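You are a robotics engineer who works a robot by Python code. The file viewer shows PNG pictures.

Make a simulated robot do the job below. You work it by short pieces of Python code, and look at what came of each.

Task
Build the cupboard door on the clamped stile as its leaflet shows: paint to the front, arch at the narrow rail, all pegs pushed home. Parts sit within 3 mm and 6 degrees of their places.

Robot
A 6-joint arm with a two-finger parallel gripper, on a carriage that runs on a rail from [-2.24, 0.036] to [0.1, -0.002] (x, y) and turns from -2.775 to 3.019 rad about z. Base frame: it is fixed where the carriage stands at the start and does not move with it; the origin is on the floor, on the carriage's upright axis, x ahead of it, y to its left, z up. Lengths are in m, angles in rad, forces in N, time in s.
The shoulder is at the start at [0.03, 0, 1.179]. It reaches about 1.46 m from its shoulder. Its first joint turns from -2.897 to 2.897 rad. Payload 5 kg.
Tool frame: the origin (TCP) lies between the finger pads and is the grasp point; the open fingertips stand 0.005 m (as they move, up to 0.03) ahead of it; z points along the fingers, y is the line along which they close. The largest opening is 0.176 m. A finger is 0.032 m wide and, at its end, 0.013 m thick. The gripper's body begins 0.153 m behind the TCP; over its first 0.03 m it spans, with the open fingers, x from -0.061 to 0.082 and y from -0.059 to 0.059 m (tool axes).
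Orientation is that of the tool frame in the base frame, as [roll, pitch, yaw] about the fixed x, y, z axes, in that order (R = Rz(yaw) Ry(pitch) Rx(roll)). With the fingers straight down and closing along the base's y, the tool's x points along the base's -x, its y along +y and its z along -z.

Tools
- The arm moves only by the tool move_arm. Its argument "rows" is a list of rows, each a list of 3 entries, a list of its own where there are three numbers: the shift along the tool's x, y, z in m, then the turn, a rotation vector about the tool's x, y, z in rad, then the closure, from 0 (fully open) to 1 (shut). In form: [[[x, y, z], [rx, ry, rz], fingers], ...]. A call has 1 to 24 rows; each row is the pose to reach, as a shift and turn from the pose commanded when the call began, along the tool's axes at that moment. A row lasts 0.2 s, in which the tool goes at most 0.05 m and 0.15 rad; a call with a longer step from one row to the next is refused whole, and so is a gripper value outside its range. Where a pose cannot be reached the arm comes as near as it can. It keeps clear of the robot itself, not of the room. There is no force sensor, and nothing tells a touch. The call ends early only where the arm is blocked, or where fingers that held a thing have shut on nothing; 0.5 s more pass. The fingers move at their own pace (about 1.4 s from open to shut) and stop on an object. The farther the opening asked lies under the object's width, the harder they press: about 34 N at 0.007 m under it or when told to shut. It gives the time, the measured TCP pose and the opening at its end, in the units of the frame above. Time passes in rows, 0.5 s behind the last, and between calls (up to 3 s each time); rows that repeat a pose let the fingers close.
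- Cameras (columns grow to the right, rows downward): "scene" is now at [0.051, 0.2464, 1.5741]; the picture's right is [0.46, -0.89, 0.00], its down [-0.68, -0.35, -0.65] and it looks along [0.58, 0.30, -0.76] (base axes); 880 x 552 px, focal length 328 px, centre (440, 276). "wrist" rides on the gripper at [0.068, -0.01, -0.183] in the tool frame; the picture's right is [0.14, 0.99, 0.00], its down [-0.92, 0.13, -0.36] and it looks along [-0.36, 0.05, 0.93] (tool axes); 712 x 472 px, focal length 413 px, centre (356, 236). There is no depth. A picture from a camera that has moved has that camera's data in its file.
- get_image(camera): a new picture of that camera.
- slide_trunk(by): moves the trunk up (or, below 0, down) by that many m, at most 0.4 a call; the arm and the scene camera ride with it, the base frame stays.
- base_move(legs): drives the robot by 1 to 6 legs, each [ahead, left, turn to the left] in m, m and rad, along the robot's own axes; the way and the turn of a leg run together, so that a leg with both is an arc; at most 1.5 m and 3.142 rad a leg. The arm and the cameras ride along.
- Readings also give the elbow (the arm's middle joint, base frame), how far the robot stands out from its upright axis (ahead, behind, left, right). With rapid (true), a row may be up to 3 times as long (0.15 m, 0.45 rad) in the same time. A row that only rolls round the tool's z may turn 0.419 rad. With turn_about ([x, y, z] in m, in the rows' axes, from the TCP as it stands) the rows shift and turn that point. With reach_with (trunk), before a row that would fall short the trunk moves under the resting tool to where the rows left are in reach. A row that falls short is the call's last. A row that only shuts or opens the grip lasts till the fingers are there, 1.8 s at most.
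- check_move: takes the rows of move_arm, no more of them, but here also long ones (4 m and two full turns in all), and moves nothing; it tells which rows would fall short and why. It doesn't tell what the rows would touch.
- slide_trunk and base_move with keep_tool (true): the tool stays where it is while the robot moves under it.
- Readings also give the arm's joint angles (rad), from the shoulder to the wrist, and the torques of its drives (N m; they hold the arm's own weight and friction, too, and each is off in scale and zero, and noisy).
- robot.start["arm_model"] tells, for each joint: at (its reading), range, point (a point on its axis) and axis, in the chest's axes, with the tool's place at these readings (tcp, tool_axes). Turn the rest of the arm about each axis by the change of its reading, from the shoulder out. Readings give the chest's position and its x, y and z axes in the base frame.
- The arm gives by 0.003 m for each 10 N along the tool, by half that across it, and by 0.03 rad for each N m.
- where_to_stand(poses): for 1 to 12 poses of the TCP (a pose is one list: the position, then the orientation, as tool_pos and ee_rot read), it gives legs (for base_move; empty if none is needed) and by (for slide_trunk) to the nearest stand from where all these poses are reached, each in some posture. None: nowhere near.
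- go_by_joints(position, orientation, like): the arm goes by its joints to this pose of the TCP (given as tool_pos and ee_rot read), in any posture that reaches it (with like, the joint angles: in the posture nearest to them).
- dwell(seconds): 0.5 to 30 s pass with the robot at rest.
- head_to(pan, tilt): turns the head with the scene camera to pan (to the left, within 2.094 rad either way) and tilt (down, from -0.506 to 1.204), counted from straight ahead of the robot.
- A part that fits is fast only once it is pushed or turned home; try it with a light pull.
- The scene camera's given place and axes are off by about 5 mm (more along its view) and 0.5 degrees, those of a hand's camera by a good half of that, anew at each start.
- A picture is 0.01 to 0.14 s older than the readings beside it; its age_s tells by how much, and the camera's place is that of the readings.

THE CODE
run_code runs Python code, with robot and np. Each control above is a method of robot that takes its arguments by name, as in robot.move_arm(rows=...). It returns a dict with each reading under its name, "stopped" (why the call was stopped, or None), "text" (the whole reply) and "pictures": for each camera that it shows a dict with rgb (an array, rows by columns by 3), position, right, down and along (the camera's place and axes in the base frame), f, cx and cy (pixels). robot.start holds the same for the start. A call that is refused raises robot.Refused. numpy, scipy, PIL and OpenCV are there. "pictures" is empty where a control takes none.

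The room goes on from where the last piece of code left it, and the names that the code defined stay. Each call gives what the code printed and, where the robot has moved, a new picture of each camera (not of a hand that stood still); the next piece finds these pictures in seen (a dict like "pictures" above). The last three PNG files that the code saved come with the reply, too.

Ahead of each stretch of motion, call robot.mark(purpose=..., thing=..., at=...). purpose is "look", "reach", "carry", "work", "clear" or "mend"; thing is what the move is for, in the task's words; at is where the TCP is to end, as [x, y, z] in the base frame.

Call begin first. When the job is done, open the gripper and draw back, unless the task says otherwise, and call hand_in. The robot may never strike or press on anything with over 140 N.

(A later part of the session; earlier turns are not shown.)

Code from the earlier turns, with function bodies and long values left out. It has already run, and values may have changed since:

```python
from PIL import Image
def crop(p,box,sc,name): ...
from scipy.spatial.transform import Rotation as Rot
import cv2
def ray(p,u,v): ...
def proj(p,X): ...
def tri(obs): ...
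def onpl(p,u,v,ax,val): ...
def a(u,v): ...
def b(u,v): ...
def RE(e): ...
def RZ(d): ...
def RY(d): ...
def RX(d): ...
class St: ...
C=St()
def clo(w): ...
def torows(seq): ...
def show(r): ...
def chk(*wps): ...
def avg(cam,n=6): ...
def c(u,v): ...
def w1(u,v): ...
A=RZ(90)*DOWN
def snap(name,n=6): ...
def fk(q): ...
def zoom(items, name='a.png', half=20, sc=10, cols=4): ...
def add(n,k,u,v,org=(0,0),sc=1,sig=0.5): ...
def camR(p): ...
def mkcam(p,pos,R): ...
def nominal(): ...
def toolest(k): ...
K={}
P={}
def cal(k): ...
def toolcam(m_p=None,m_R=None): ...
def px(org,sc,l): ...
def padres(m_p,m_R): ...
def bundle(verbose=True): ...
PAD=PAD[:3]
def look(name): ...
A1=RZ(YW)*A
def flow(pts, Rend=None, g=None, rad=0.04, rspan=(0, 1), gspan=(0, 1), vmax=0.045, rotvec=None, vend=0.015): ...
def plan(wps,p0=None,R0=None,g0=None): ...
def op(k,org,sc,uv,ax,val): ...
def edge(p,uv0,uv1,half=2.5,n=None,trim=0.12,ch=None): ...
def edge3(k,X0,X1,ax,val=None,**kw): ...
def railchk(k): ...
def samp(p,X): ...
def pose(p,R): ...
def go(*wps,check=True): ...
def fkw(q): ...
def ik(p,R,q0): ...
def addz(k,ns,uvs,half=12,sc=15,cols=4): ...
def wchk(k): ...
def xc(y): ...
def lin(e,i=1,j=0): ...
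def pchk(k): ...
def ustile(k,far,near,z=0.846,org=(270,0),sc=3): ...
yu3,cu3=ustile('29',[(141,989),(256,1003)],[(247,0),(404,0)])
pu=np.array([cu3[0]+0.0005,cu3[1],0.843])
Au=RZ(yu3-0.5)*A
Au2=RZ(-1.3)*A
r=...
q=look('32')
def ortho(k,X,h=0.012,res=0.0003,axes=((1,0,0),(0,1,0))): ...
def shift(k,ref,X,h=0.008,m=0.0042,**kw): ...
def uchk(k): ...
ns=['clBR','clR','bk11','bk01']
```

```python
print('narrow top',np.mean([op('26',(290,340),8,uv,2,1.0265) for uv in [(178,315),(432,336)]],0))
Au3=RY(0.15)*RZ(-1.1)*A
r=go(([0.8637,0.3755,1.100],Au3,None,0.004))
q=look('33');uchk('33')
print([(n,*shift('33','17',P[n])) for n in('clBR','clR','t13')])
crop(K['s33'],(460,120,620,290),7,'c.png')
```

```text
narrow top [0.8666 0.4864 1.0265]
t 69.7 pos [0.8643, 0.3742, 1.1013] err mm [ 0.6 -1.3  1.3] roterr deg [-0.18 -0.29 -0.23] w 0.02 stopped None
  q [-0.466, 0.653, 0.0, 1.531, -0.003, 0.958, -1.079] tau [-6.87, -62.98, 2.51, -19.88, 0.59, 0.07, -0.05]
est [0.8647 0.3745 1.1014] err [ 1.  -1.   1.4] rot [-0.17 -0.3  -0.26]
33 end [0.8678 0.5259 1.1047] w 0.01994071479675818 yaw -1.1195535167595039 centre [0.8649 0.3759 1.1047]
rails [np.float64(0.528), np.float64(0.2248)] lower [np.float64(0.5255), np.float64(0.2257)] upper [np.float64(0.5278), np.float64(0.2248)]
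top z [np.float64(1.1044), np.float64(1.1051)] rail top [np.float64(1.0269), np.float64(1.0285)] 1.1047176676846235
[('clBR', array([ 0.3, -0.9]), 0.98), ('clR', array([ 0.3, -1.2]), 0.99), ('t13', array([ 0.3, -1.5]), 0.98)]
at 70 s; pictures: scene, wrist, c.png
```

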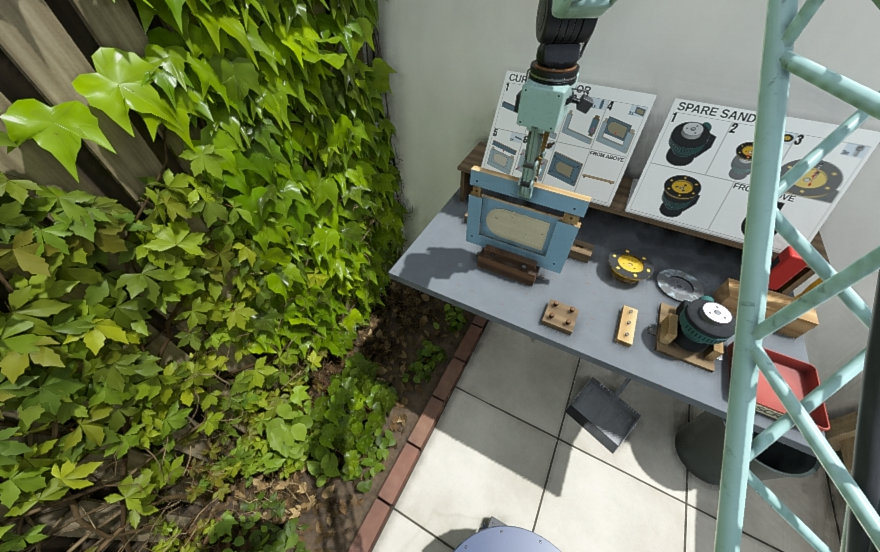

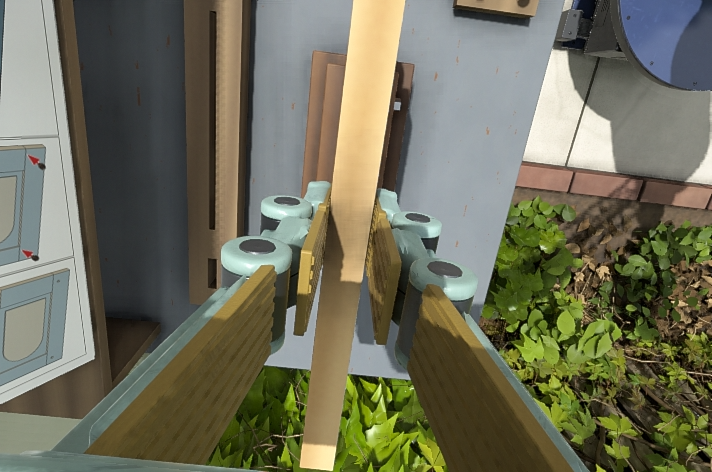

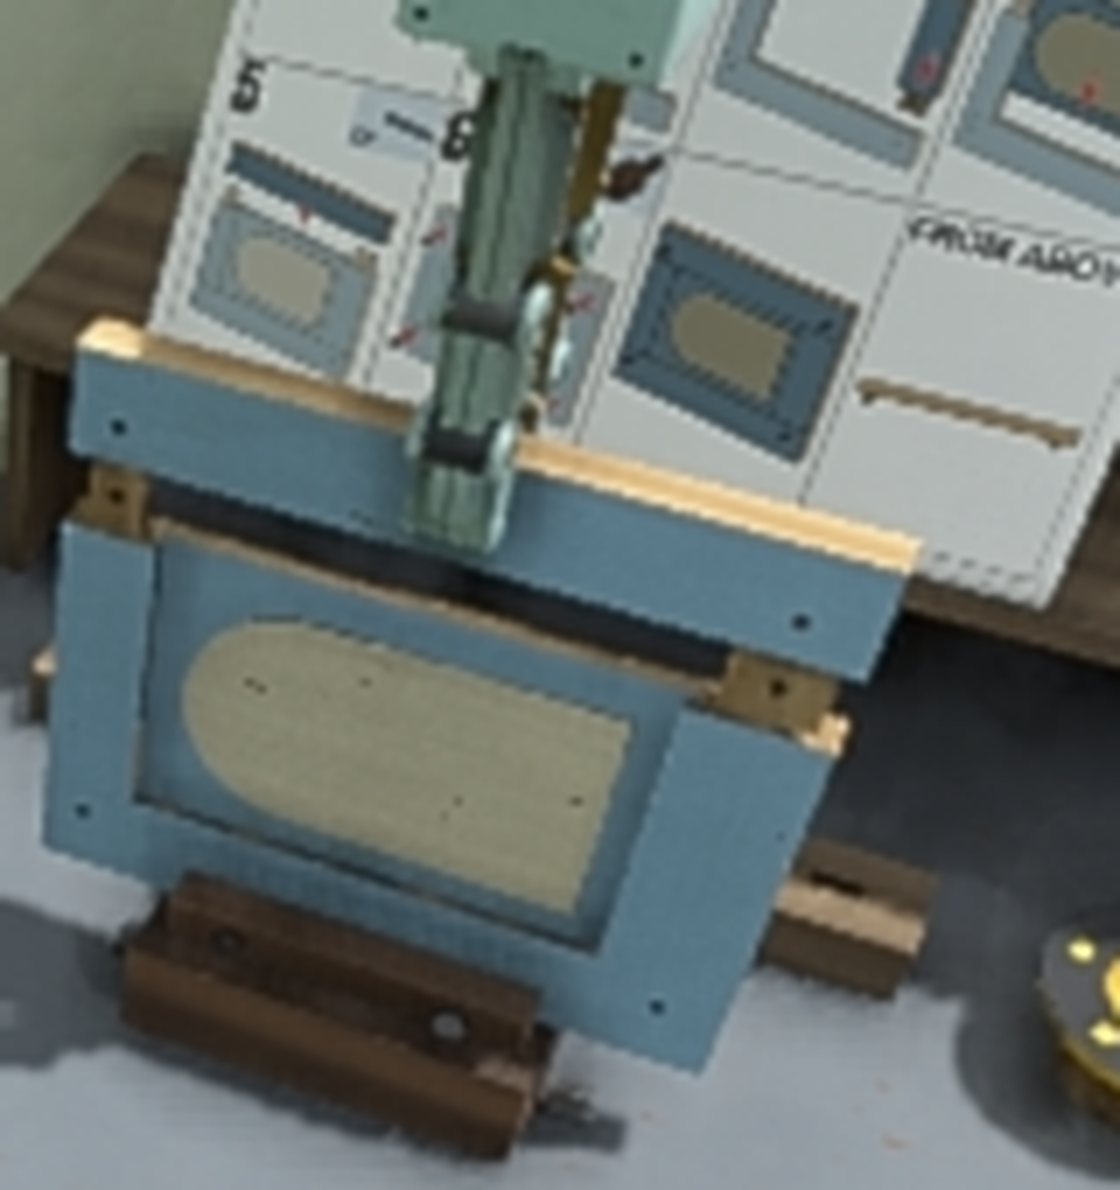

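```python
robot.mark(purpose='work',thing='second stile',at=[0.8642,0.3753,1.068])
Au3=RY(0.2)*RZ(-0.95)*A
r=go(([0.8634,0.3752,1.089],Au3,None,0.003))
if r['tool_pos'][2]<1.092:
    r=go(([0.8634,0.3752,1.074],Au3,None,0.005),([0.8634,0.3752,1.059],Au3,None,0.004))
q=look('34');uchk('34')
crop(K['s34'],(460,120,620,290),7,'c.png')
```

```text
t 70.9 pos [0.8628, 0.3753, 1.0914] err mm [-0.6  0.1  2.4] roterr deg [-0.   -0.29  0.08] w 0.02 stopped None
  q [-0.466, 0.658, 0.0, 1.546, -0.003, 0.937, -1.087] tau [-5.91, -63.01, 2.16, -19.09, 0.7, 0.05, 0.0]
t 72.5 pos [0.8631, 0.3749, 1.0682] err mm [-0.3 -0.3  9.2] roterr deg [-0.   -0.52  0.08] w 0.02 stopped None
  q [-0.466, 0.679, 0.0, 1.562, -0.003, 0.897, -1.087] tau [-6.8, -47.95, 2.11, -12.51, 0.6, -0.19, 0.0]
est [0.8627 0.3752 1.0682] err [-0.7 -0.   9.2] rot [-0.   -0.53  0.07]
34 end [0.8646 0.5271 1.0715] w 0.019988250288304248 yaw -0.6311516198864908 centre [0.8629 0.3771 1.0715]
rails [np.float64(0.5277), np.float64(0.2248)] lower [np.float64(0.5256), np.float64(0.2254)] upper [np.float64(0.5282), np.float64(0.2248)]
top z [np.float64(1.0707), np.float64(1.0719)] rail top [np.float64(1.0278), np.float64(1.0276)] 1.071502237142112
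at 73 s; pictures: scene, wrist, c.png
```

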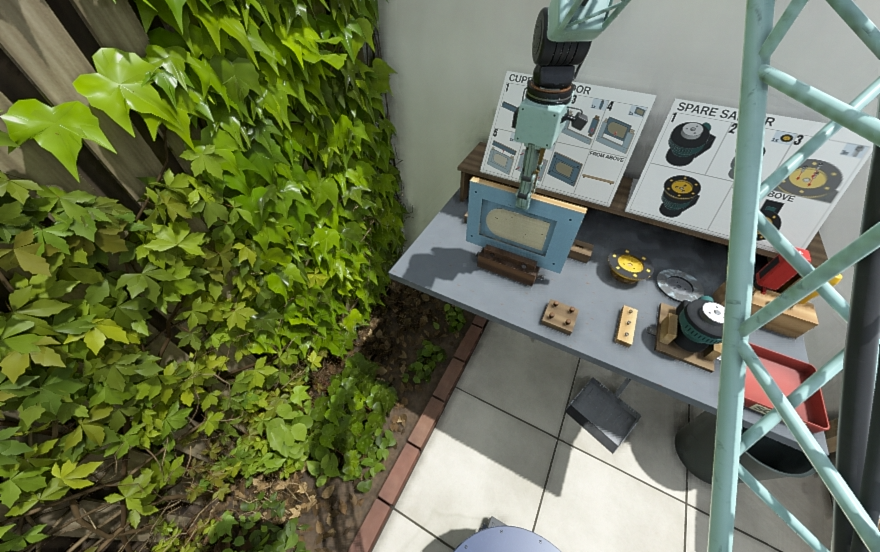

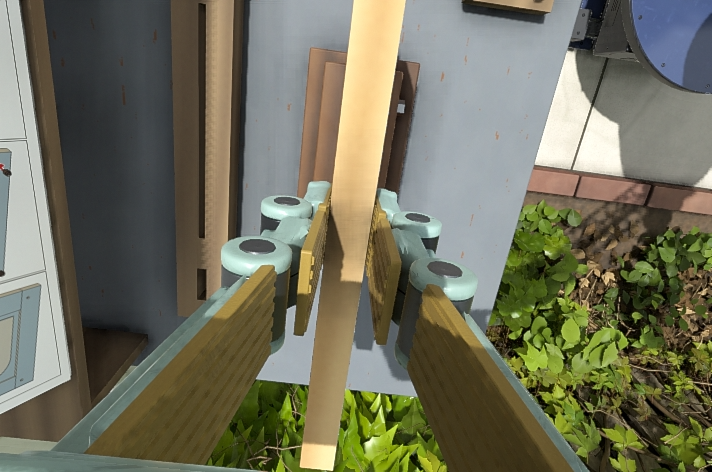

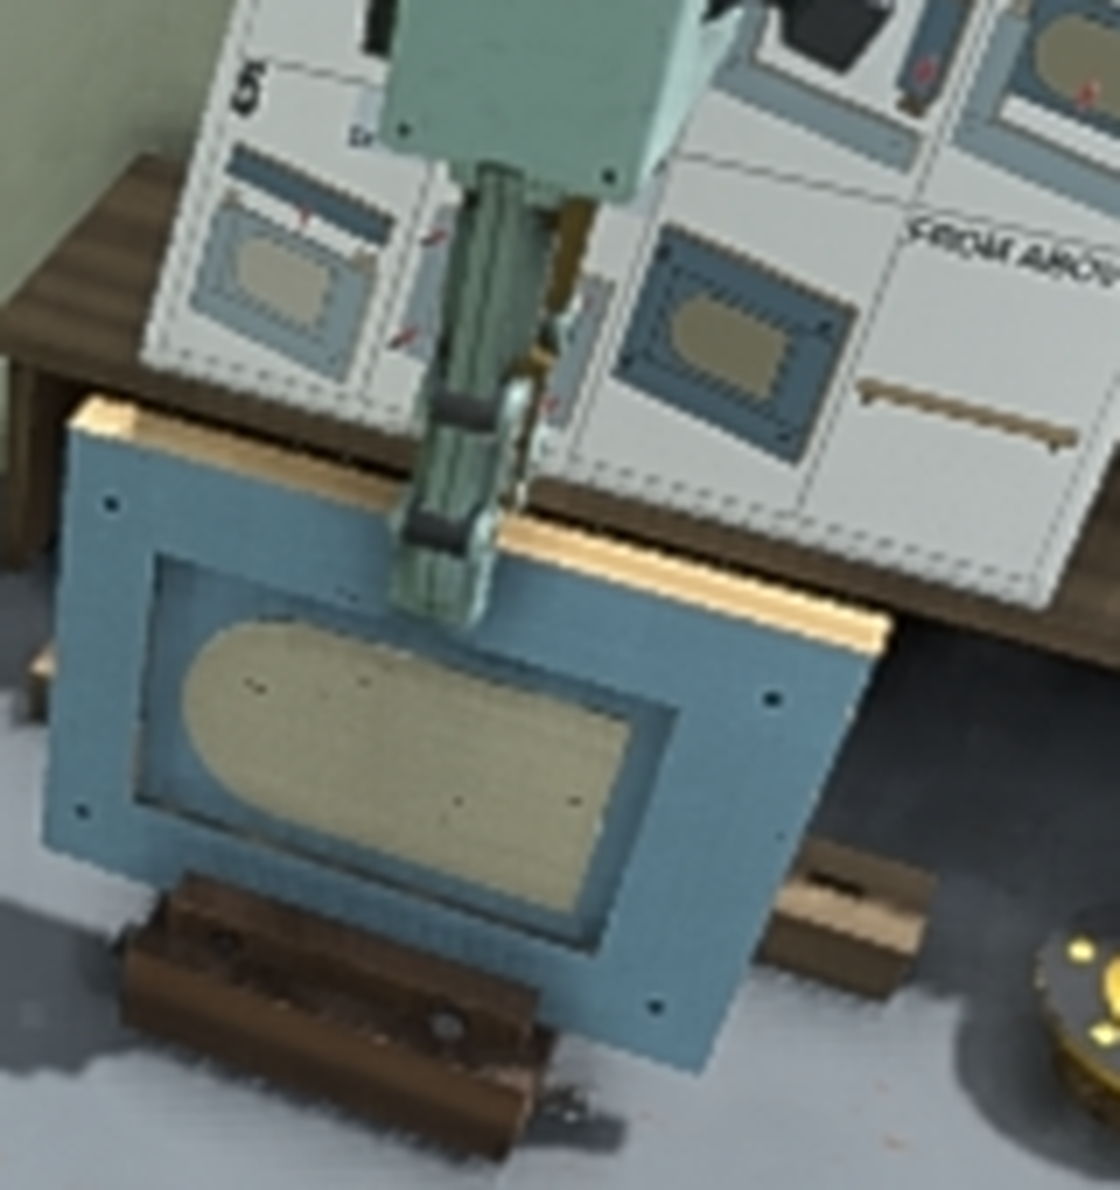

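```python
HZ=RZ(-0.85)*RY(-90)*A
holes=dict(BR=[0.8527,0.2524,0.8815],BL=[0.8565,0.5072,0.8812],TR=[0.8527,0.2524,1.0415],TL=[0.8565,0.5072,1.0415])
for dz in(0,0.1):
  print('trunk down',dz)
  for n,h in holes.items():
    for dx in(-0.085,-0.03):
        qq,e=ik(np.array(h)+[dx,0,dz],HZ,[-0.6,1.1,0,2.2,0.3,-1.7,-1.2]);print(n,dx,qq.round(2),round(e,4))
  for n in('pg00','pg11'):
    qq,e=ik(P[n]+[0,0,0.02+dz],A1,[-0.3,0.8,0,1.9,0,0.4,-1.2]);print(n,qq.round(2),round(e,4))
print(robot.where_to_stand(poses=[pose(np.array(h)+[-0.08,0,0],HZ) for h in holes.values()])['text'])
for uv in [(352,215),(598,258),(690,40),(845,85),(795,135)]:print(op('s26',(460,120),7,uv,0,0.807 if uv[0]<650 else 0.855)-K['26']['tp'])
for n,uv in dict(TL=(111,503),TR=(772,697),BL=(82,810),BR=(656,1006)).items():print(n,op('s34',(460,120),7,uv,0,holes[n][0]))
print(onpl(K['29'],43,164.3,0,0.8565))
zoom([(K['3'],672,228,'3'),(K['3'],695,173,'3'),(K['19'],181,189,'19'),(K['2'],650,167,'2')],half=20,sc=10)
```

```text
trunk down 0
BR -0.085 [-0.68  1.31  0.    2.41  0.79 -2.   -1.17] 0.0033
BR -0.03 [-0.6   1.28  0.    2.34  0.67 -1.96 -1.28] 0.0001
BL -0.085 [-1.    1.23  0.    2.04  1.02 -1.64 -1.46] 0.0
BL -0.03 [-0.93  1.23  0.    1.98  0.95 -1.61 -1.52] 0.0
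TR -0.085 [-0.68  1.01  0.    2.56  0.75 -1.9  -1.28] 0.0027
TR -0.03 [-0.6   0.98  0.    2.48  0.64 -1.83 -1.38] 0.0
TL -0.085 [-1.    0.97  0.    2.17  1.02 -1.57 -1.58] 0.0
TL -0.03 [-0.93  0.97  0.    2.1   0.95 -1.53 -1.63] 0.0
pg00 [-0.27  0.73  0.    2.17 -0.    0.25 -1.28] 0.0
pg11 [-0.32  0.76  0.    2.04 -0.    0.34 -1.24] 0.0
trunk down 0.1
BR -0.085 [-0.68  1.13  0.    2.52  0.76 -1.96 -1.22] 0.001
BR -0.03 [-0.6   1.1   0.    2.44  0.66 -1.89 -1.33] 0.0001
BL -0.085 [-1.    1.07  0.    2.13  1.02 -1.6  -1.52] 0.0
BL -0.03 [-0.93  1.07  0.    2.06  0.95 -1.57 -1.58] 0.0
TR -0.085 [-0.7   0.78  0.    2.57  0.76 -1.73 -1.43] 0.0189
TR -0.03 [-0.6   0.77  0.    2.52  0.62 -1.7  -1.48] 0.0
TL -0.085 [-1.    0.8   0.    2.2   1.02 -1.5  -1.69] 0.0
TL -0.03 [-0.93  0.81  0.    2.13  0.96 -1.45 -1.73] 0.0
pg00 [-0.27  0.57  0.    2.14 -0.    0.42 -1.28] 0.0
pg11 [-0.32  0.62  0.    2.02 -0.    0.5  -1.24] 0.0
legs: [[-0.0596, 0.0012, 0.0]]
by: 0.0
[-0.0588  0.0367  0.1621]
[-0.0588 -0.0397  0.1671]
[-0.0108 -0.0428  0.2132]
[-0.0108 -0.0889  0.2097]
[-0.0108 -0.0797  0.1926]
TL [0.8565 0.5077 1.0417]
TR [0.8527 0.2521 1.0437]
BL [0.8565 0.5079 0.8809]
BR [0.8527 0.2515 0.8827]
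[0.8565 0.508  0.8801]
at 73 s; pictures: scene, wrist, a.png
```

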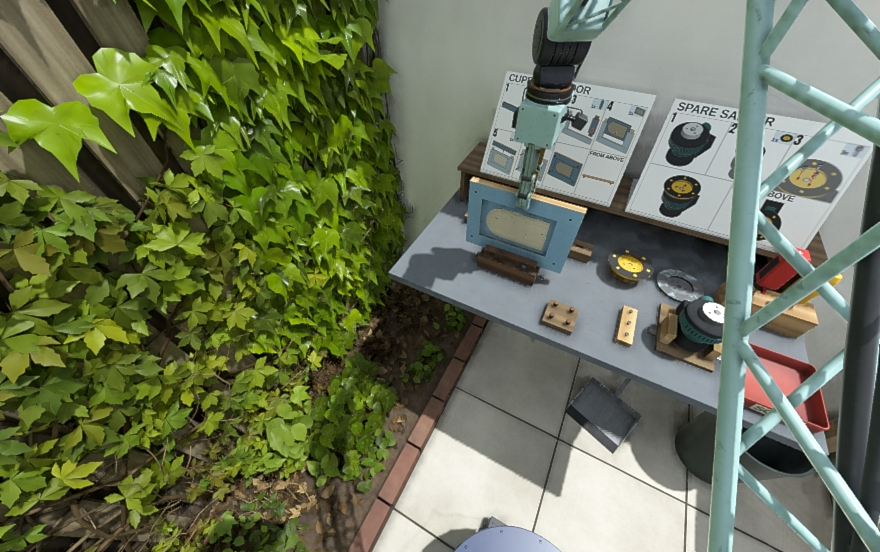

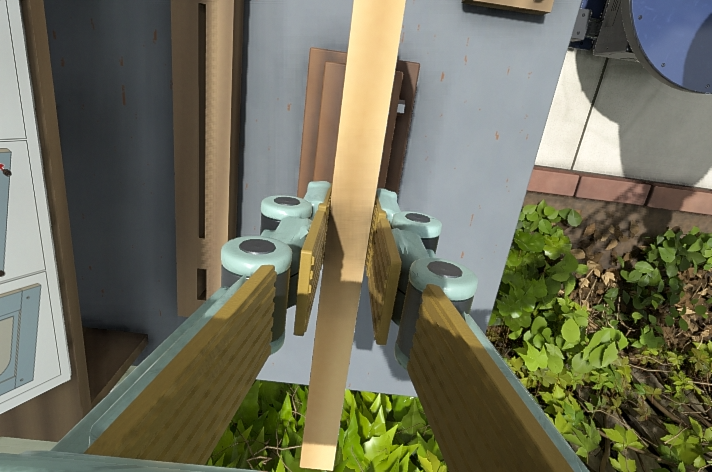

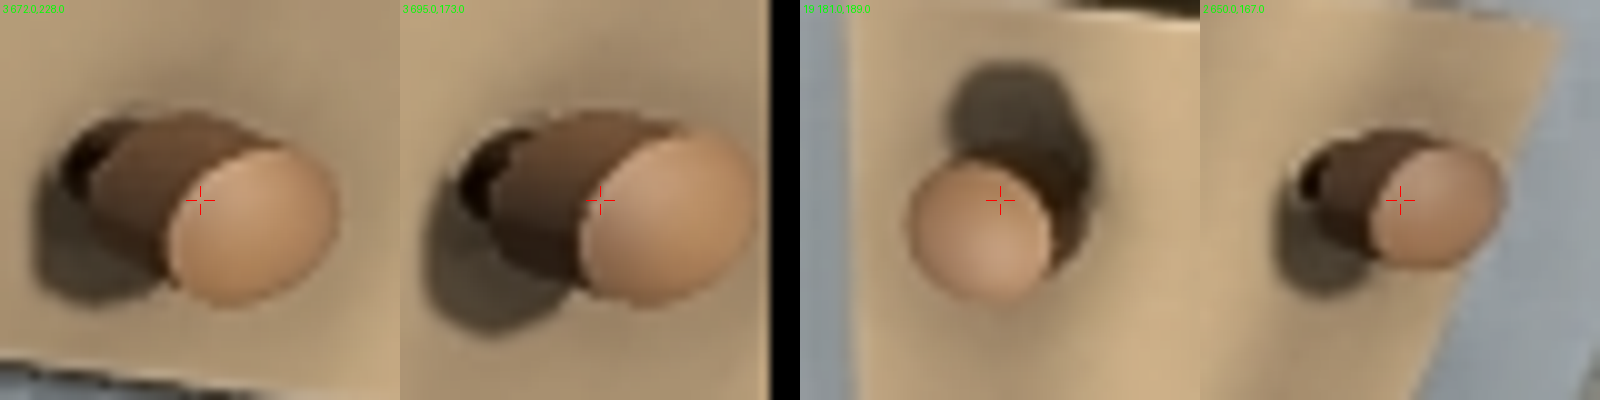

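```python
robot.mark(purpose='clear',thing='second stile',at=[0.8634,0.3752,1.13])
r=go(([0.8636,0.3752,1.067],Au3,None,0.01))
r=go((None,None,clo(0.04)))
r=go(*flow([[0.8636,0.3752,1.13]]))
q=look('35')
robot.mark(purpose='reach',thing='first peg',at=(P['pg11']+[0,0,0.022]).tolist())
r=robot.base_move(legs=[[-0.15,0.0024,0]]);print(r['text'])
C.last=r;C.p=np.array(r['tool_pos']);C.R=RE(r['ee_rot'])
q=look('36');C.p=q['tp'].copy();C.R=q['tR']
assert C.p[0]<0.73
g1=P['pg11']
r=go(*flow([[g1[0]-0.008,g1[1],1.0],[g1[0],g1[1],0.90]],Rend=A1,g=clo(0.03),rad=0.05))
q=look('37')
crop(q,(250,90,470,270),6,'a.png')
crop(K['36'],(0,0,400,472),3,'b.png')
```

```text
t 72.9 pos [0.8633, 0.3749, 1.0682] err mm [-0.3 -0.3  1.2] roterr deg [-0.   -0.46  0.08] w 0.02 stopped None
  q [-0.466, 0.677, 0.0, 1.562, -0.002, 0.901, -1.087] tau [-4.93, -62.09, 2.13, -17.53, 0.5, 0.07, -0.04]
t 74.1 pos [0.8631, 0.3741, 1.0676] err mm [-0.5 -1.1  0.6] roterr deg [0.   0.06 0.08] w 0.04 stopped None
  q [-0.464, 0.681, 0.0, 1.557, 0.002, 0.906, -1.091] tau [-4.99, -64.48, 2.03, -18.46, 0.59, 0.11, 0.02]
t 75.2 pos [0.8654, 0.3757, 1.1291] err mm [ 1.8  0.5 -0.9] roterr deg [ 0.   -0.05  0.08] w 0.04 stopped None
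  q [-0.466, 0.632, 0.0, 1.504, 0.0, 1.007, -1.089] tau [-7.17, -60.46, 2.29, -19.35, 0.68, 0.07, 0.11]
est [0.8646 0.376  1.1297] err [ 1.   0.8 -0.3] rot [-0.05 -0.07  0.07]
time: 76.8
tool_pos: [0.7161, 0.3779, 1.1287]
ee_rot: [3.139, 0.0, -1.586]
grip_width: 0.04
joint angles: [-0.466, 0.634, 0.0, 1.503, 0.0, 1.009, -1.089]
joint torques: [-5.58, -61.71, 3.12, -21.02, 0.33, 0.15, -0.03]
elbow: [0.3398, 0.1888, 1.6768]
trunk travel left (down, up): [-0.146, 0.204]
robot x, y, heading: [-0.0656, -0.0001, 0.001]
stands out: [0.85, 2.406, 0.443, 0.247]
chest position: [-0.0658, 0.0011, 1.1791]
chest axes: [[1.0, -0.0003, 0.0], [0.0003, 1.0, -0.0001], [0.0, 0.0001, 1.0]]
head pan, tilt: [0.475, 0.862]
est [0.7158 0.3779 1.1286] err [-0.3 -0.  -0.1] rot [ 0.   -0.01 -0.05]
t 79.2 pos [0.7573, 0.2085, 0.9006] err mm [-1.2 -0.7  0.6] roterr deg [-0.   -0.15  0.09] w 0.0313 stopped None
  q [-0.257, 0.822, 0.0, 1.689, -0.002, 0.628, -1.3] tau [-6.14, -65.55, 1.8, -14.22, 0.61, 0.08, 0.15]
est [0.7577 0.2085 0.9012] err [-0.8 -0.6  1.2] rot [ 0.01 -0.09  0.07]
at 79 s; pictures: scene, wrist, a.png, b.png
```

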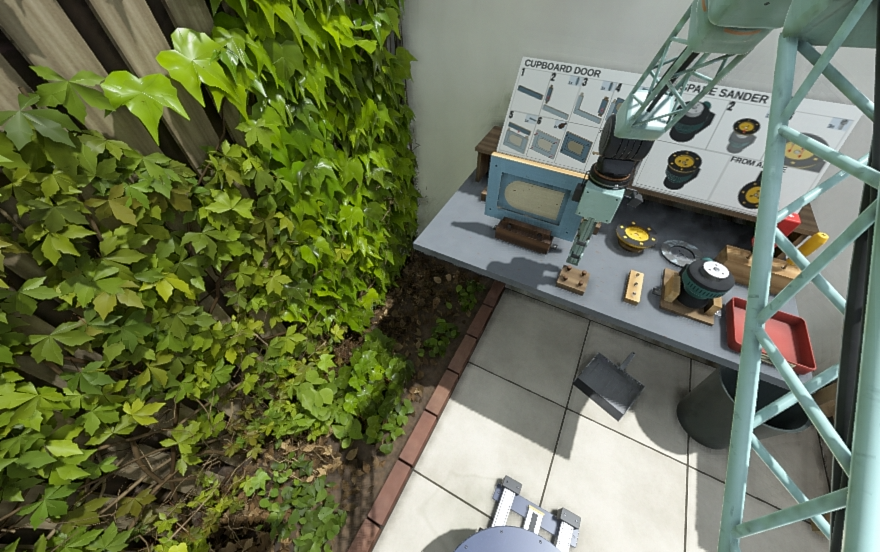

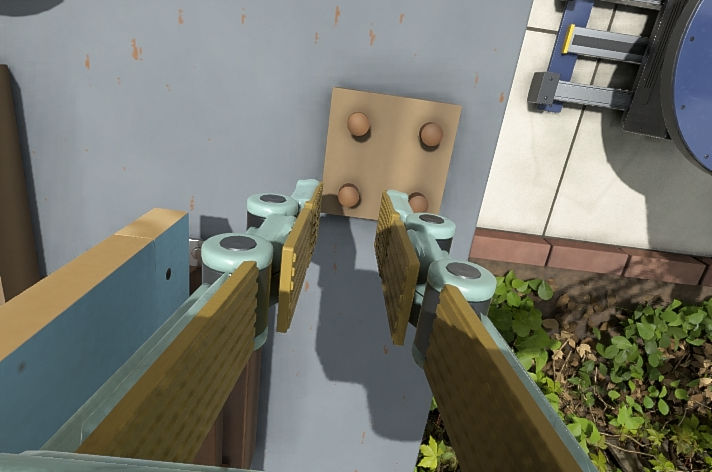

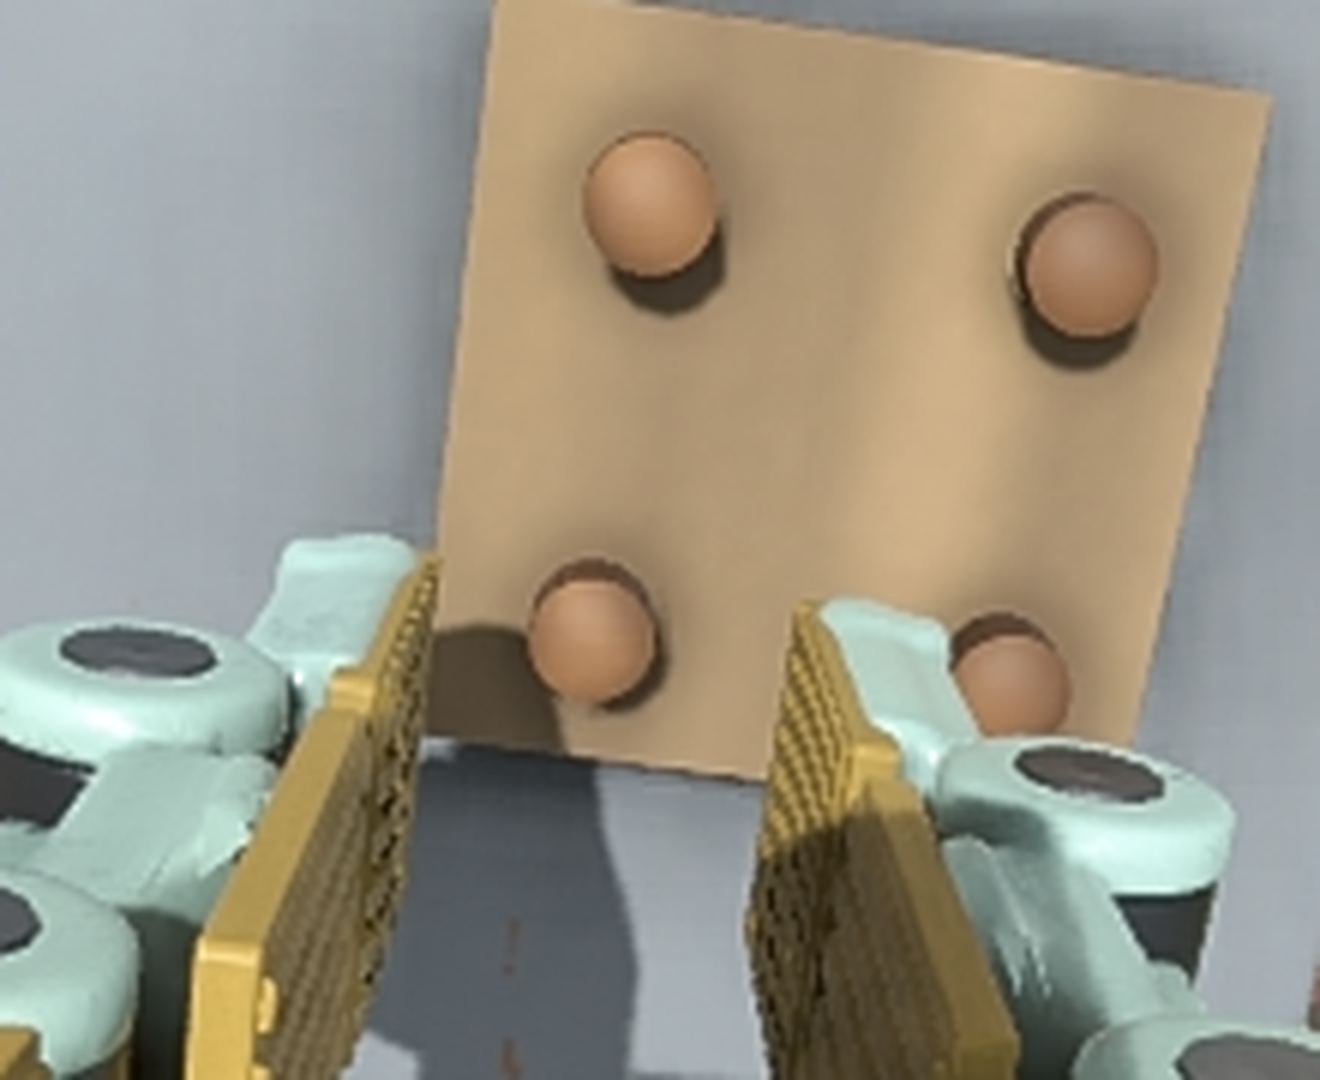

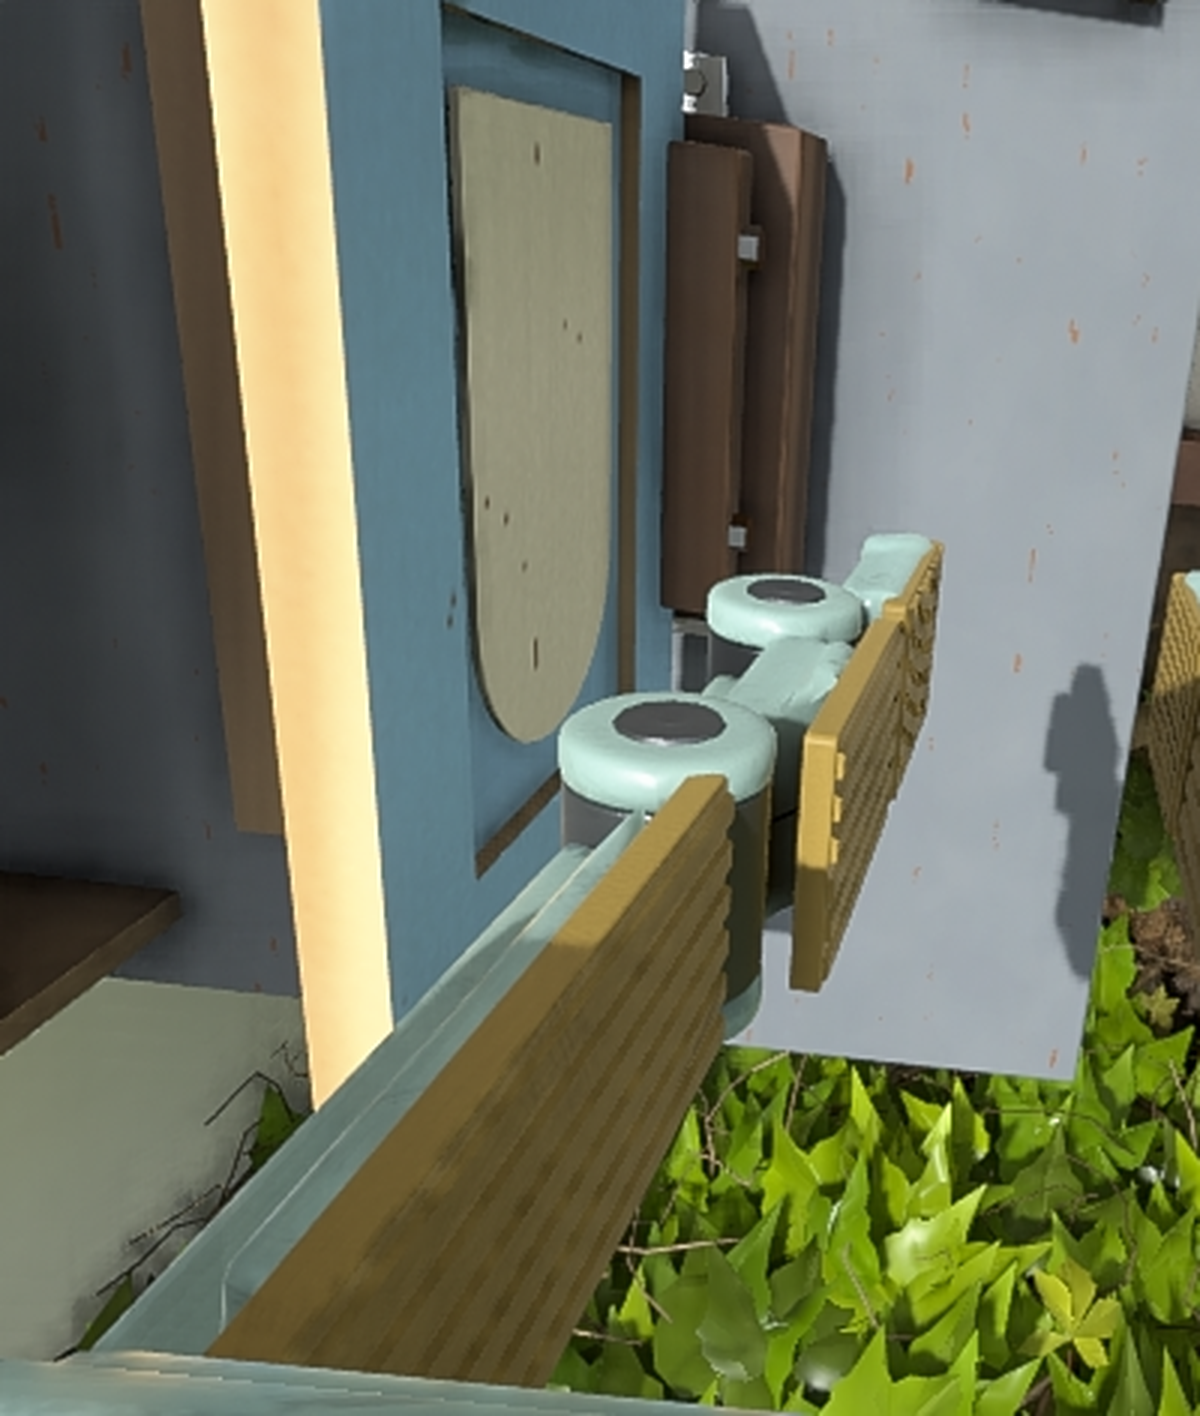

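```python
for n,uv in dict(pg10=(650,206),pg00=(1092,267),pg11=(591,641),bk00=(1272,98)).items():add(n,'37',*uv,(250,90),6)
add('t1','37',136.5,49.5,sig=1)
bundle(('pg','bk','t1'))
print('dia',np.linalg.norm(op('37',(250,90),6,(583,200),2,.8365)-op('37',(250,90),6,(717,212),2,.8365)))
print(K['37']['tp'],onpl(K['37'],168,274.5,0,0.8527))
from PIL import ImageDraw
def over(p,box,sc,curves,name):
    im=Image.fromarray(p['rgb']).crop(box);im=im.resize((int(im.width*sc),int(im.height*sc)),Image.BICUBIC);d=ImageDraw.Draw(im)
    for cv_ in curves:
        for u,v in (proj(p,np.array(cv_))-box[:2])*sc:d.ellipse((u-1,v-1,u+1,v+1),fill=(0,255,0))
    im.save(name)
def circ(c_,r_,ax=(0,0,1),n=28):
    ax=np.array(ax,float);ax/=np.linalg.norm(ax);e1=np.cross(ax,[0.3,0.9,0.1]);e1/=np.linalg.norm(e1);e2=np.cross(ax,e1)
    return [np.array(c_)+r_*(np.cos(t)*e1+np.sin(t)*e2) for t in np.linspace(0,2*np.pi,n,endpoint=False)]
g1=P['pg11'];g2=P['pg10']
over(K['3'],(645,155,712,250),12,[circ(g+[0,0,dz],r_) for g in(g1,g2) for dz,r_ in((0,.0065),(-0.012,.0065),(-0.016,.0035))],'a.png')
```

```text
mount [-1.5  3.  -2.2  9.   1.5  3.9] sd [0.2 0.2 0.9 0.9 0.9 0.9] [ 0.0671 -0.0061 -0.1849] scene [ 7.8  2.4 -3.5 -1.  -4.3  1.7] cost 71.2878297754863
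 view 0 [ 0.2  0.2  0.1 -0.5 -0.6  0.4]
 view 1 [-0.2  0.8  0.5  0.7 -0.2  0. ]
 view 17 [-0.6 -0.1 -0.5 -0.1  0.7 -0.8]
 view 2 [-0.2 -0.   0.3  0.2  0.7 -0.1]
 view 20 [ 0.3 -0.   0.6  0.5 -0.2  0.8]
 view 21 [-0.2 -0.4 -0.3 -0.5  0.1  0.2]
 view 3 [ 0.4  0.2 -0.2  0.1 -0.3  0.1]
 view 37 [-0.1  0.  -0.1  0.1 -0.   0.1]
 view 5 [ 0.2 -0.5 -0.3 -0.  -0.1 -0.3]
bk00 [0.6961 0.1486 0.8211] [0.5 0.4 1.3] e 0.4
bk01 [0.6973 0.2282 0.8214] [0.5 0.4 1.3] e 0.9
bk11 [0.7767 0.2269 0.8211] [0.4 0.4 1.2] e 1.0
bk10 [0.7752 0.1475 0.8207] [0.5 0.4 1.2] e 0.7
pg00 [0.7138 0.1659 0.837 ] [0.4 0.4 1.2] e 0.6
pg01 [0.7142 0.2099 0.8367] [0.5 0.4 1.3] e 0.7
pg10 [0.758  0.1652 0.8371] [0.4 0.3 1.1] e 0.2
pg11 [0.7586 0.2093 0.8369] [0.3 0.3 1.1] e 0.4
t1 [0.9017 0.1408 0.8014] [0.4 0.4 1.3] e 0.9
t10 [0.8352 0.1149 0.8017] [0.6 0.5 1.4] e 0.1
sFR [0.8525 0.2258 0.8972] [0.5 0.4 1.1] e 1.3
rkFR [0.9834 0.1592 0.8354] [0.4 0.4 1.3] e 1.3
t13 [0.7818 0.2944 0.8016] [0.4 0.4 1.4] e 0.3
jwBR [0.8969 0.2963 0.8708] [0.4 0.4 1.7] e 1.5
dia 0.01314698548326268
[0.7576 0.2086 0.9011] [0.8527 0.253  0.8815]
at 79 s; pictures: a.png
```

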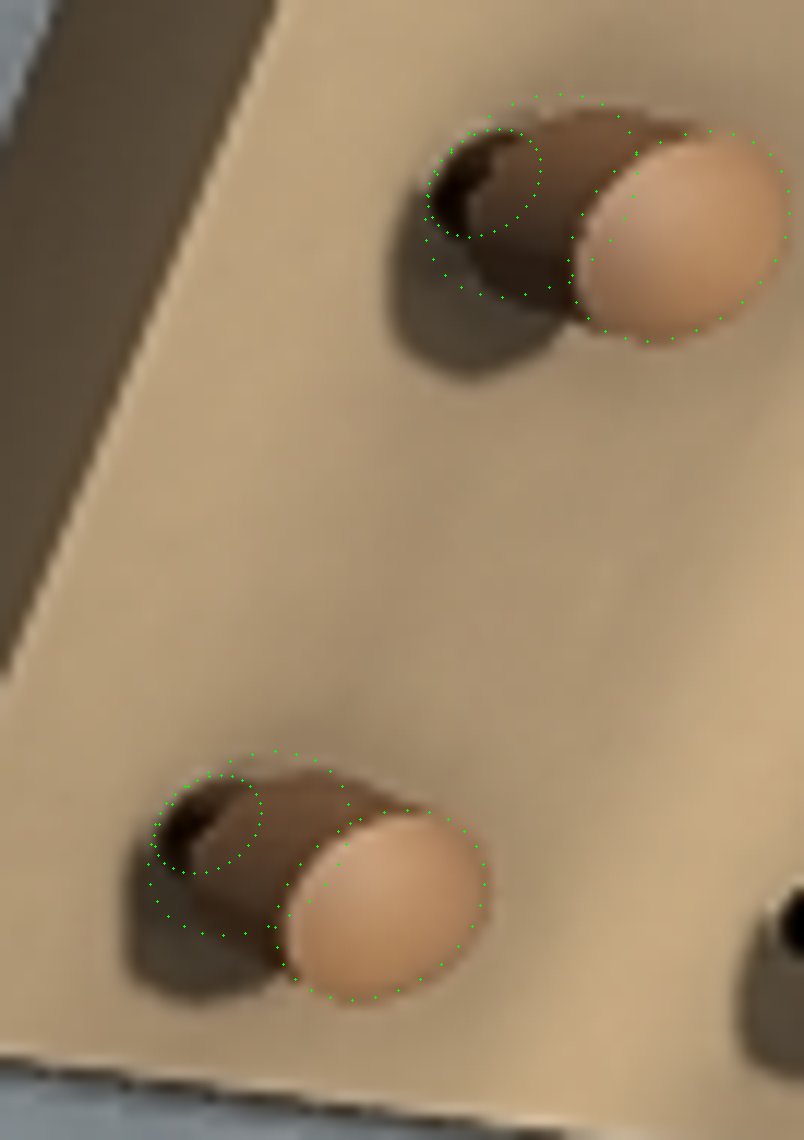

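```python
tc=toolcam()
for w,c4 in PAD:print(w,[onpl(tc,*uv,0,sg*0.0156) for uv,sg in zip(c4,(1,-1,1,-1))])
print([onpl(tc,*uv,0,sg*0.0156) for uv,sg in zip(px((250,90),6,[(441,556),(796,605),(745,925)]),(1,1,-1))])
for k,org,uv,x in(('26',(460,120),(408,648),0.850),('24',(460,90),(492,428),0.848),('25',(460,90),(484,514),0.849),('34',(460,120),(430,623),0.840)):
    print(k,op('s'+k,org,7,uv,0,x)-K[k]['tp'])
```

```text
0.1758 [array([ 0.0156, -0.0884,  0.0003]), array([-0.0156, -0.0877, -0.0003]), array([ 0.0156,  0.088 , -0.    ]), array([-0.0156,  0.0879,  0.0001])]
0.1758 [array([ 0.0156, -0.0894, -0.0401]), array([-0.0156, -0.0891, -0.0405]), array([ 0.0156,  0.0888, -0.041 ]), array([-0.0156,  0.0891, -0.0404])]
0.0695 [array([ 0.0156, -0.0349,  0.0244]), array([-0.0156, -0.0346,  0.0238]), array([0.0156, 0.0349, 0.0241]), array([-0.0156,  0.0348,  0.0239])]
[array([ 0.0156, -0.0156,  0.0246]), array([0.0156, 0.0154, 0.0239]), array([-0.0156,  0.0158,  0.0267])]
26 [-0.0158 -0.0013 -0.0235]
24 [-0.0158 -0.0008 -0.0231]
25 [-0.016  -0.0018 -0.0233]
34 [-0.0227 -0.0017 -0.0259]
at 79 s; pictures: none, as the robot has not moved
```

```python
g1=P['pg11'];pk=np.array([g1[0]+0.0008,g1[1]+0.0004,0.8538])
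r=go(*flow([pk],g=clo(0.026),vend=0.007))
q=look('38')
crop(q,(290,140,410,250),8,'a.png')
print(proj(q,g1))
```

```text
t 81.1 pos [0.7598, 0.2115, 0.8565] err mm [0.4 1.8 2.7] roterr deg [-0.   -0.09  0.09] w 0.027 stopped None
  q [-0.258, 0.88, 0.0, 1.688, -0.002, 0.574, -1.299] tau [-6.03, -67.26, 2.79, -13.88, 0.51, 0.2, 0.01]
est [0.7598 0.2112 0.8558] err [0.4 1.5 2. ] rot [-0.04 -0.06  0.09]
[351.9791 215.2809]
at 81 s; pictures: scene, wrist, a.png
```

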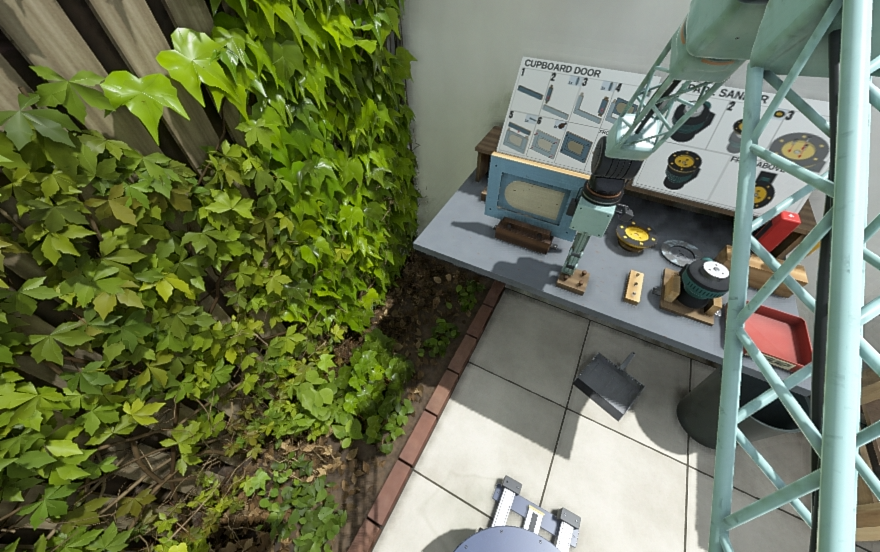

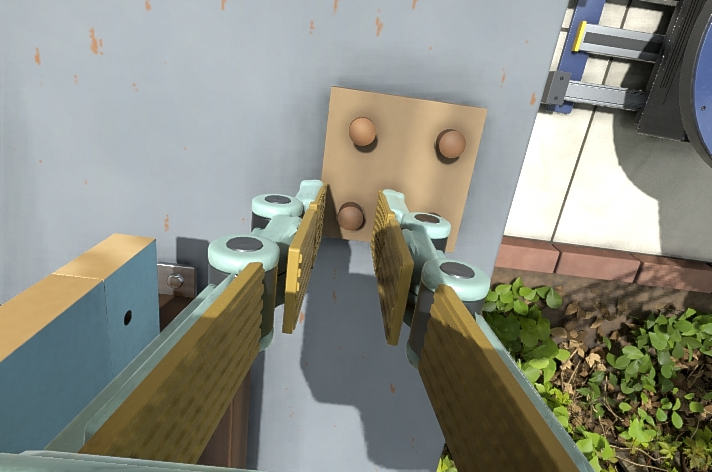

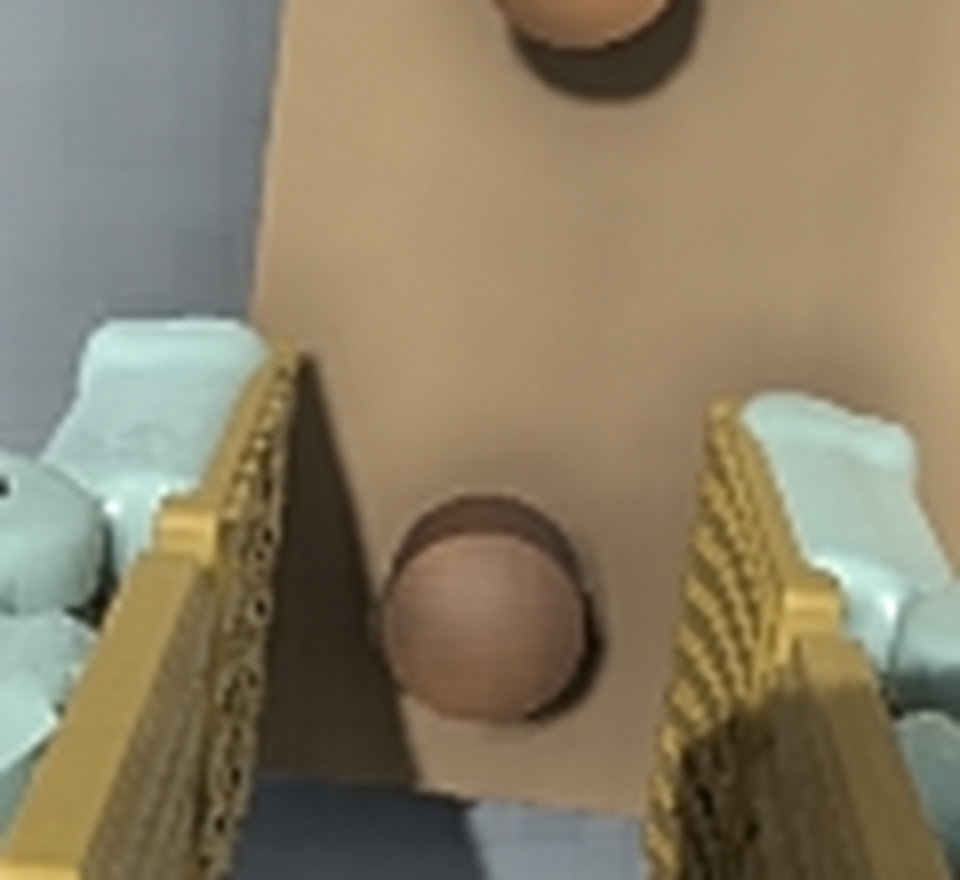

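```python
r=go((pk+[-0.0003,0,-0.0012],None,clo(0.02)),(None,None,1.0))
q=look('39')
crop(q,(290,140,410,250),8,'a.png')
def sm(t):t=np.clip(t,0,1);return t*t*(3-2*t)
def Rsw(p,th):
    ax=np.array(C.last['chest position'])+[0.03,0,0];az=np.degrees(np.arctan2(p[1]-ax[1],p[0]-ax[0]))
    ps=az+(-0.85-az)*sm((th-40)/50)
    return RZ(ps)*RY(-th)*RZ(-ps)*RZ(-0.85)*A
def swing(pts,th0,th1,span,g=None,gspan=(0,1),rad=0.04,vend=0.012):
    seq=flow(pts,rotvec=[0,np.radians(abs(th1-th0))*1.25,0],rspan=span,g=g,gspan=gspan,rad=rad,vend=vend)
    tot=np.radians(abs(th1-th0))*1.25;out=[]
    d0=(C.R*Rsw(C.p,th0).inv()).as_rotvec()
    for p,R,g_,st in seq:
        f=(R*C.R.inv()).magnitude()/tot
        out.append((p,Rot.from_rotvec(d0*max(0,1-3*f))*Rsw(p,th0+(th1-th0)*f),g_,st))
    return out
def sim(seq):
    qq=np.array(C.last['joint angles'])
    for p,R,*_ in plan(seq):
        qq,e=ik(p,R,qq);print(p.round(3),qq.round(2),round(e,4))
hBR=np.array([0.8527,0.2524,0.8815]);nd=RZ(-0.85).apply([1,0,0])
pre=hBR-nd*0.066
seq=swing([C.p+[0,0,0.075],pre+[-0.012,0,0.035],pre],0,90,(0.2,0.9))
sim(seq)
print(robot.check_move(rows=torows(plan(seq)))['text'])
```

```text
t 81.8 pos [0.7585, 0.2113, 0.8547] err mm [-0.6  1.6  2.1] roterr deg [-0.   -0.09  0.09] w 0.0131 stopped None
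  q [-0.258, 0.88, 0.0, 1.689, -0.002, 0.571, -1.299] tau [-6.77, -67.7, 2.09, -14.14, 0.61, 0.11, 0.17]
est [0.7589 0.211  0.8544] err [-0.2  1.3  1.8] rot [-0.02 -0.05  0.08]
[0.759 0.21  0.874] [-0.26  0.86  0.    1.69 -0.    0.6  -1.3 ] 0.0
[0.759 0.21  0.886] [-0.26  0.82  0.    1.76 -0.    0.48 -1.3 ] 0.0
[0.759 0.21  0.893] [-0.26  0.78  0.    1.85 -0.    0.32 -1.3 ] 0.0
[0.759 0.21  0.899] [-0.26  0.76  0.    1.93 -0.    0.16 -1.3 ] 0.0
[0.76  0.211 0.906] [-0.26  0.74  0.    2.01 -0.   -0.01 -1.29] 0.0
[0.76  0.213 0.912] [-0.26  0.73  0.    2.08  0.   -0.18 -1.3 ] 0.0
[0.761 0.216 0.918] [-0.26  0.73  0.    2.15  0.   -0.35 -1.29] 0.0
[0.763 0.221 0.922] [-0.27  0.75  0.    2.2   0.   -0.53 -1.29] 0.0
[0.765 0.227 0.923] [-0.28  0.78  0.    2.25  0.03 -0.71 -1.3 ] 0.0
[0.768 0.233 0.922] [-0.31  0.82  0.    2.28  0.08 -0.89 -1.33] 0.0
[0.77  0.239 0.92 ] [-0.34  0.88  0.    2.3   0.15 -1.07 -1.36] 0.0
[0.772 0.244 0.917] [-0.38  0.94  0.    2.31  0.24 -1.24 -1.4 ] 0.0
[0.775 0.249 0.912] [-0.42  1.    0.    2.29  0.33 -1.4  -1.42] 0.0
[0.778 0.252 0.907] [-0.46  1.08  0.    2.27  0.41 -1.54 -1.44] 0.0
[0.78  0.253 0.901] [-0.48  1.15  0.    2.23  0.48 -1.67 -1.45] 0.0
[0.782 0.253 0.895] [-0.49  1.22  0.    2.18  0.52 -1.79 -1.45] 0.0
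[0.787 0.253 0.882] [-0.48  1.24  0.    2.16  0.51 -1.8  -1.45] 0.0
every row is in reach
at 82 s; pictures: scene, wrist, a.png
```

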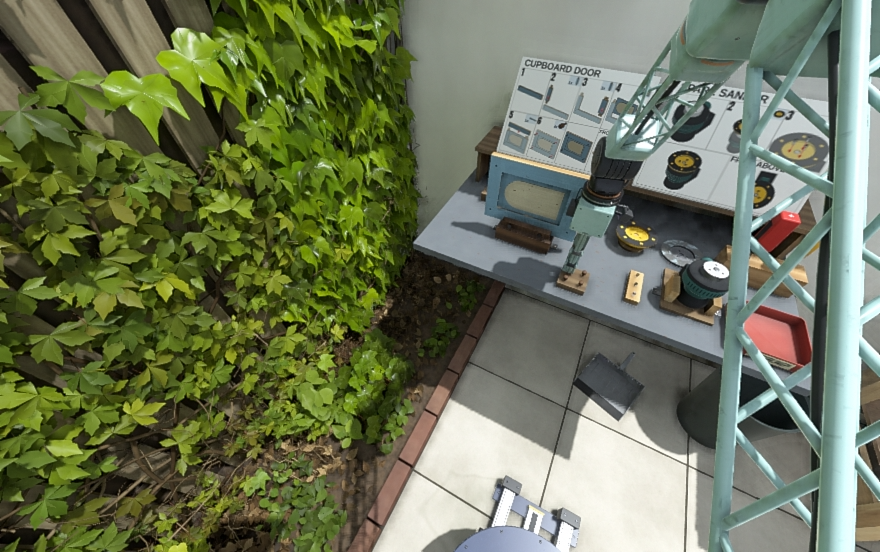

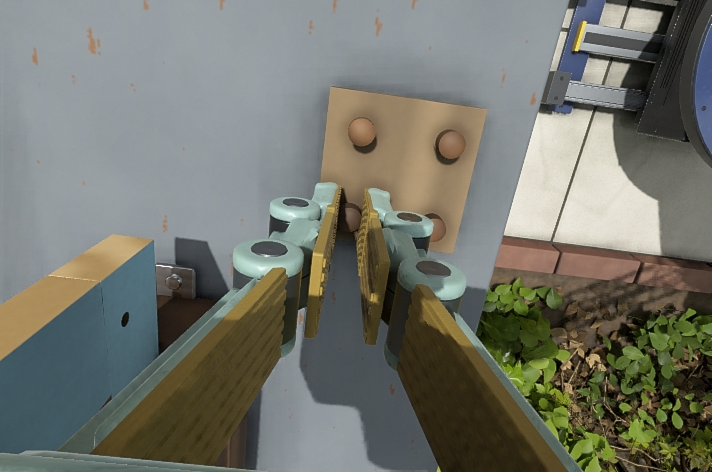

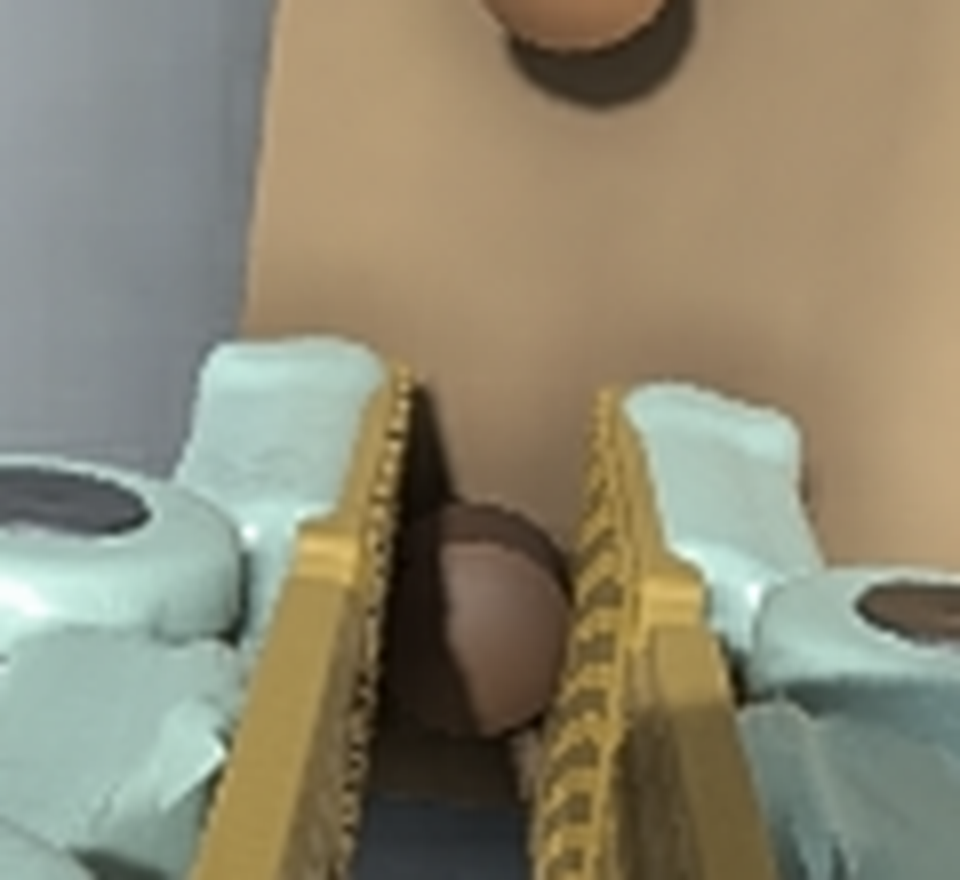

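```python
robot.mark(purpose='carry',thing='first peg',at=(hBR-nd*0.027).tolist())
seq=swing([C.p+[0,0,0.08],pre+[-0.012,0,0.035],pre],0,90,(0.27,0.93))
r=go(*seq)
q=look('40')
crop(q,(290,140,410,250),8,'a.png')
crop(K['s40'],(500,190,620,310),8,'b.png')
print(proj(q,hBR))
```

```text
t 85.8 pos [0.7861, 0.2535, 0.8828] err mm [-0.6  0.1  1.3] roterr deg [-0.06 -0.1  -0.19] w 0.0131 stopped None
  q [-0.487, 1.237, 0.0, 2.157, 0.518, -1.794, -1.447] tau [-6.03, -64.44, 2.65, -0.33, 1.09, -3.39, 0.01]
est [0.7862 0.2538 0.8831] err [-0.5  0.4  1.6] rot [-0.06 -0.08 -0.14]
[352.9178 194.5001]
at 86 s; pictures: scene, wrist, a.png, b.png
```

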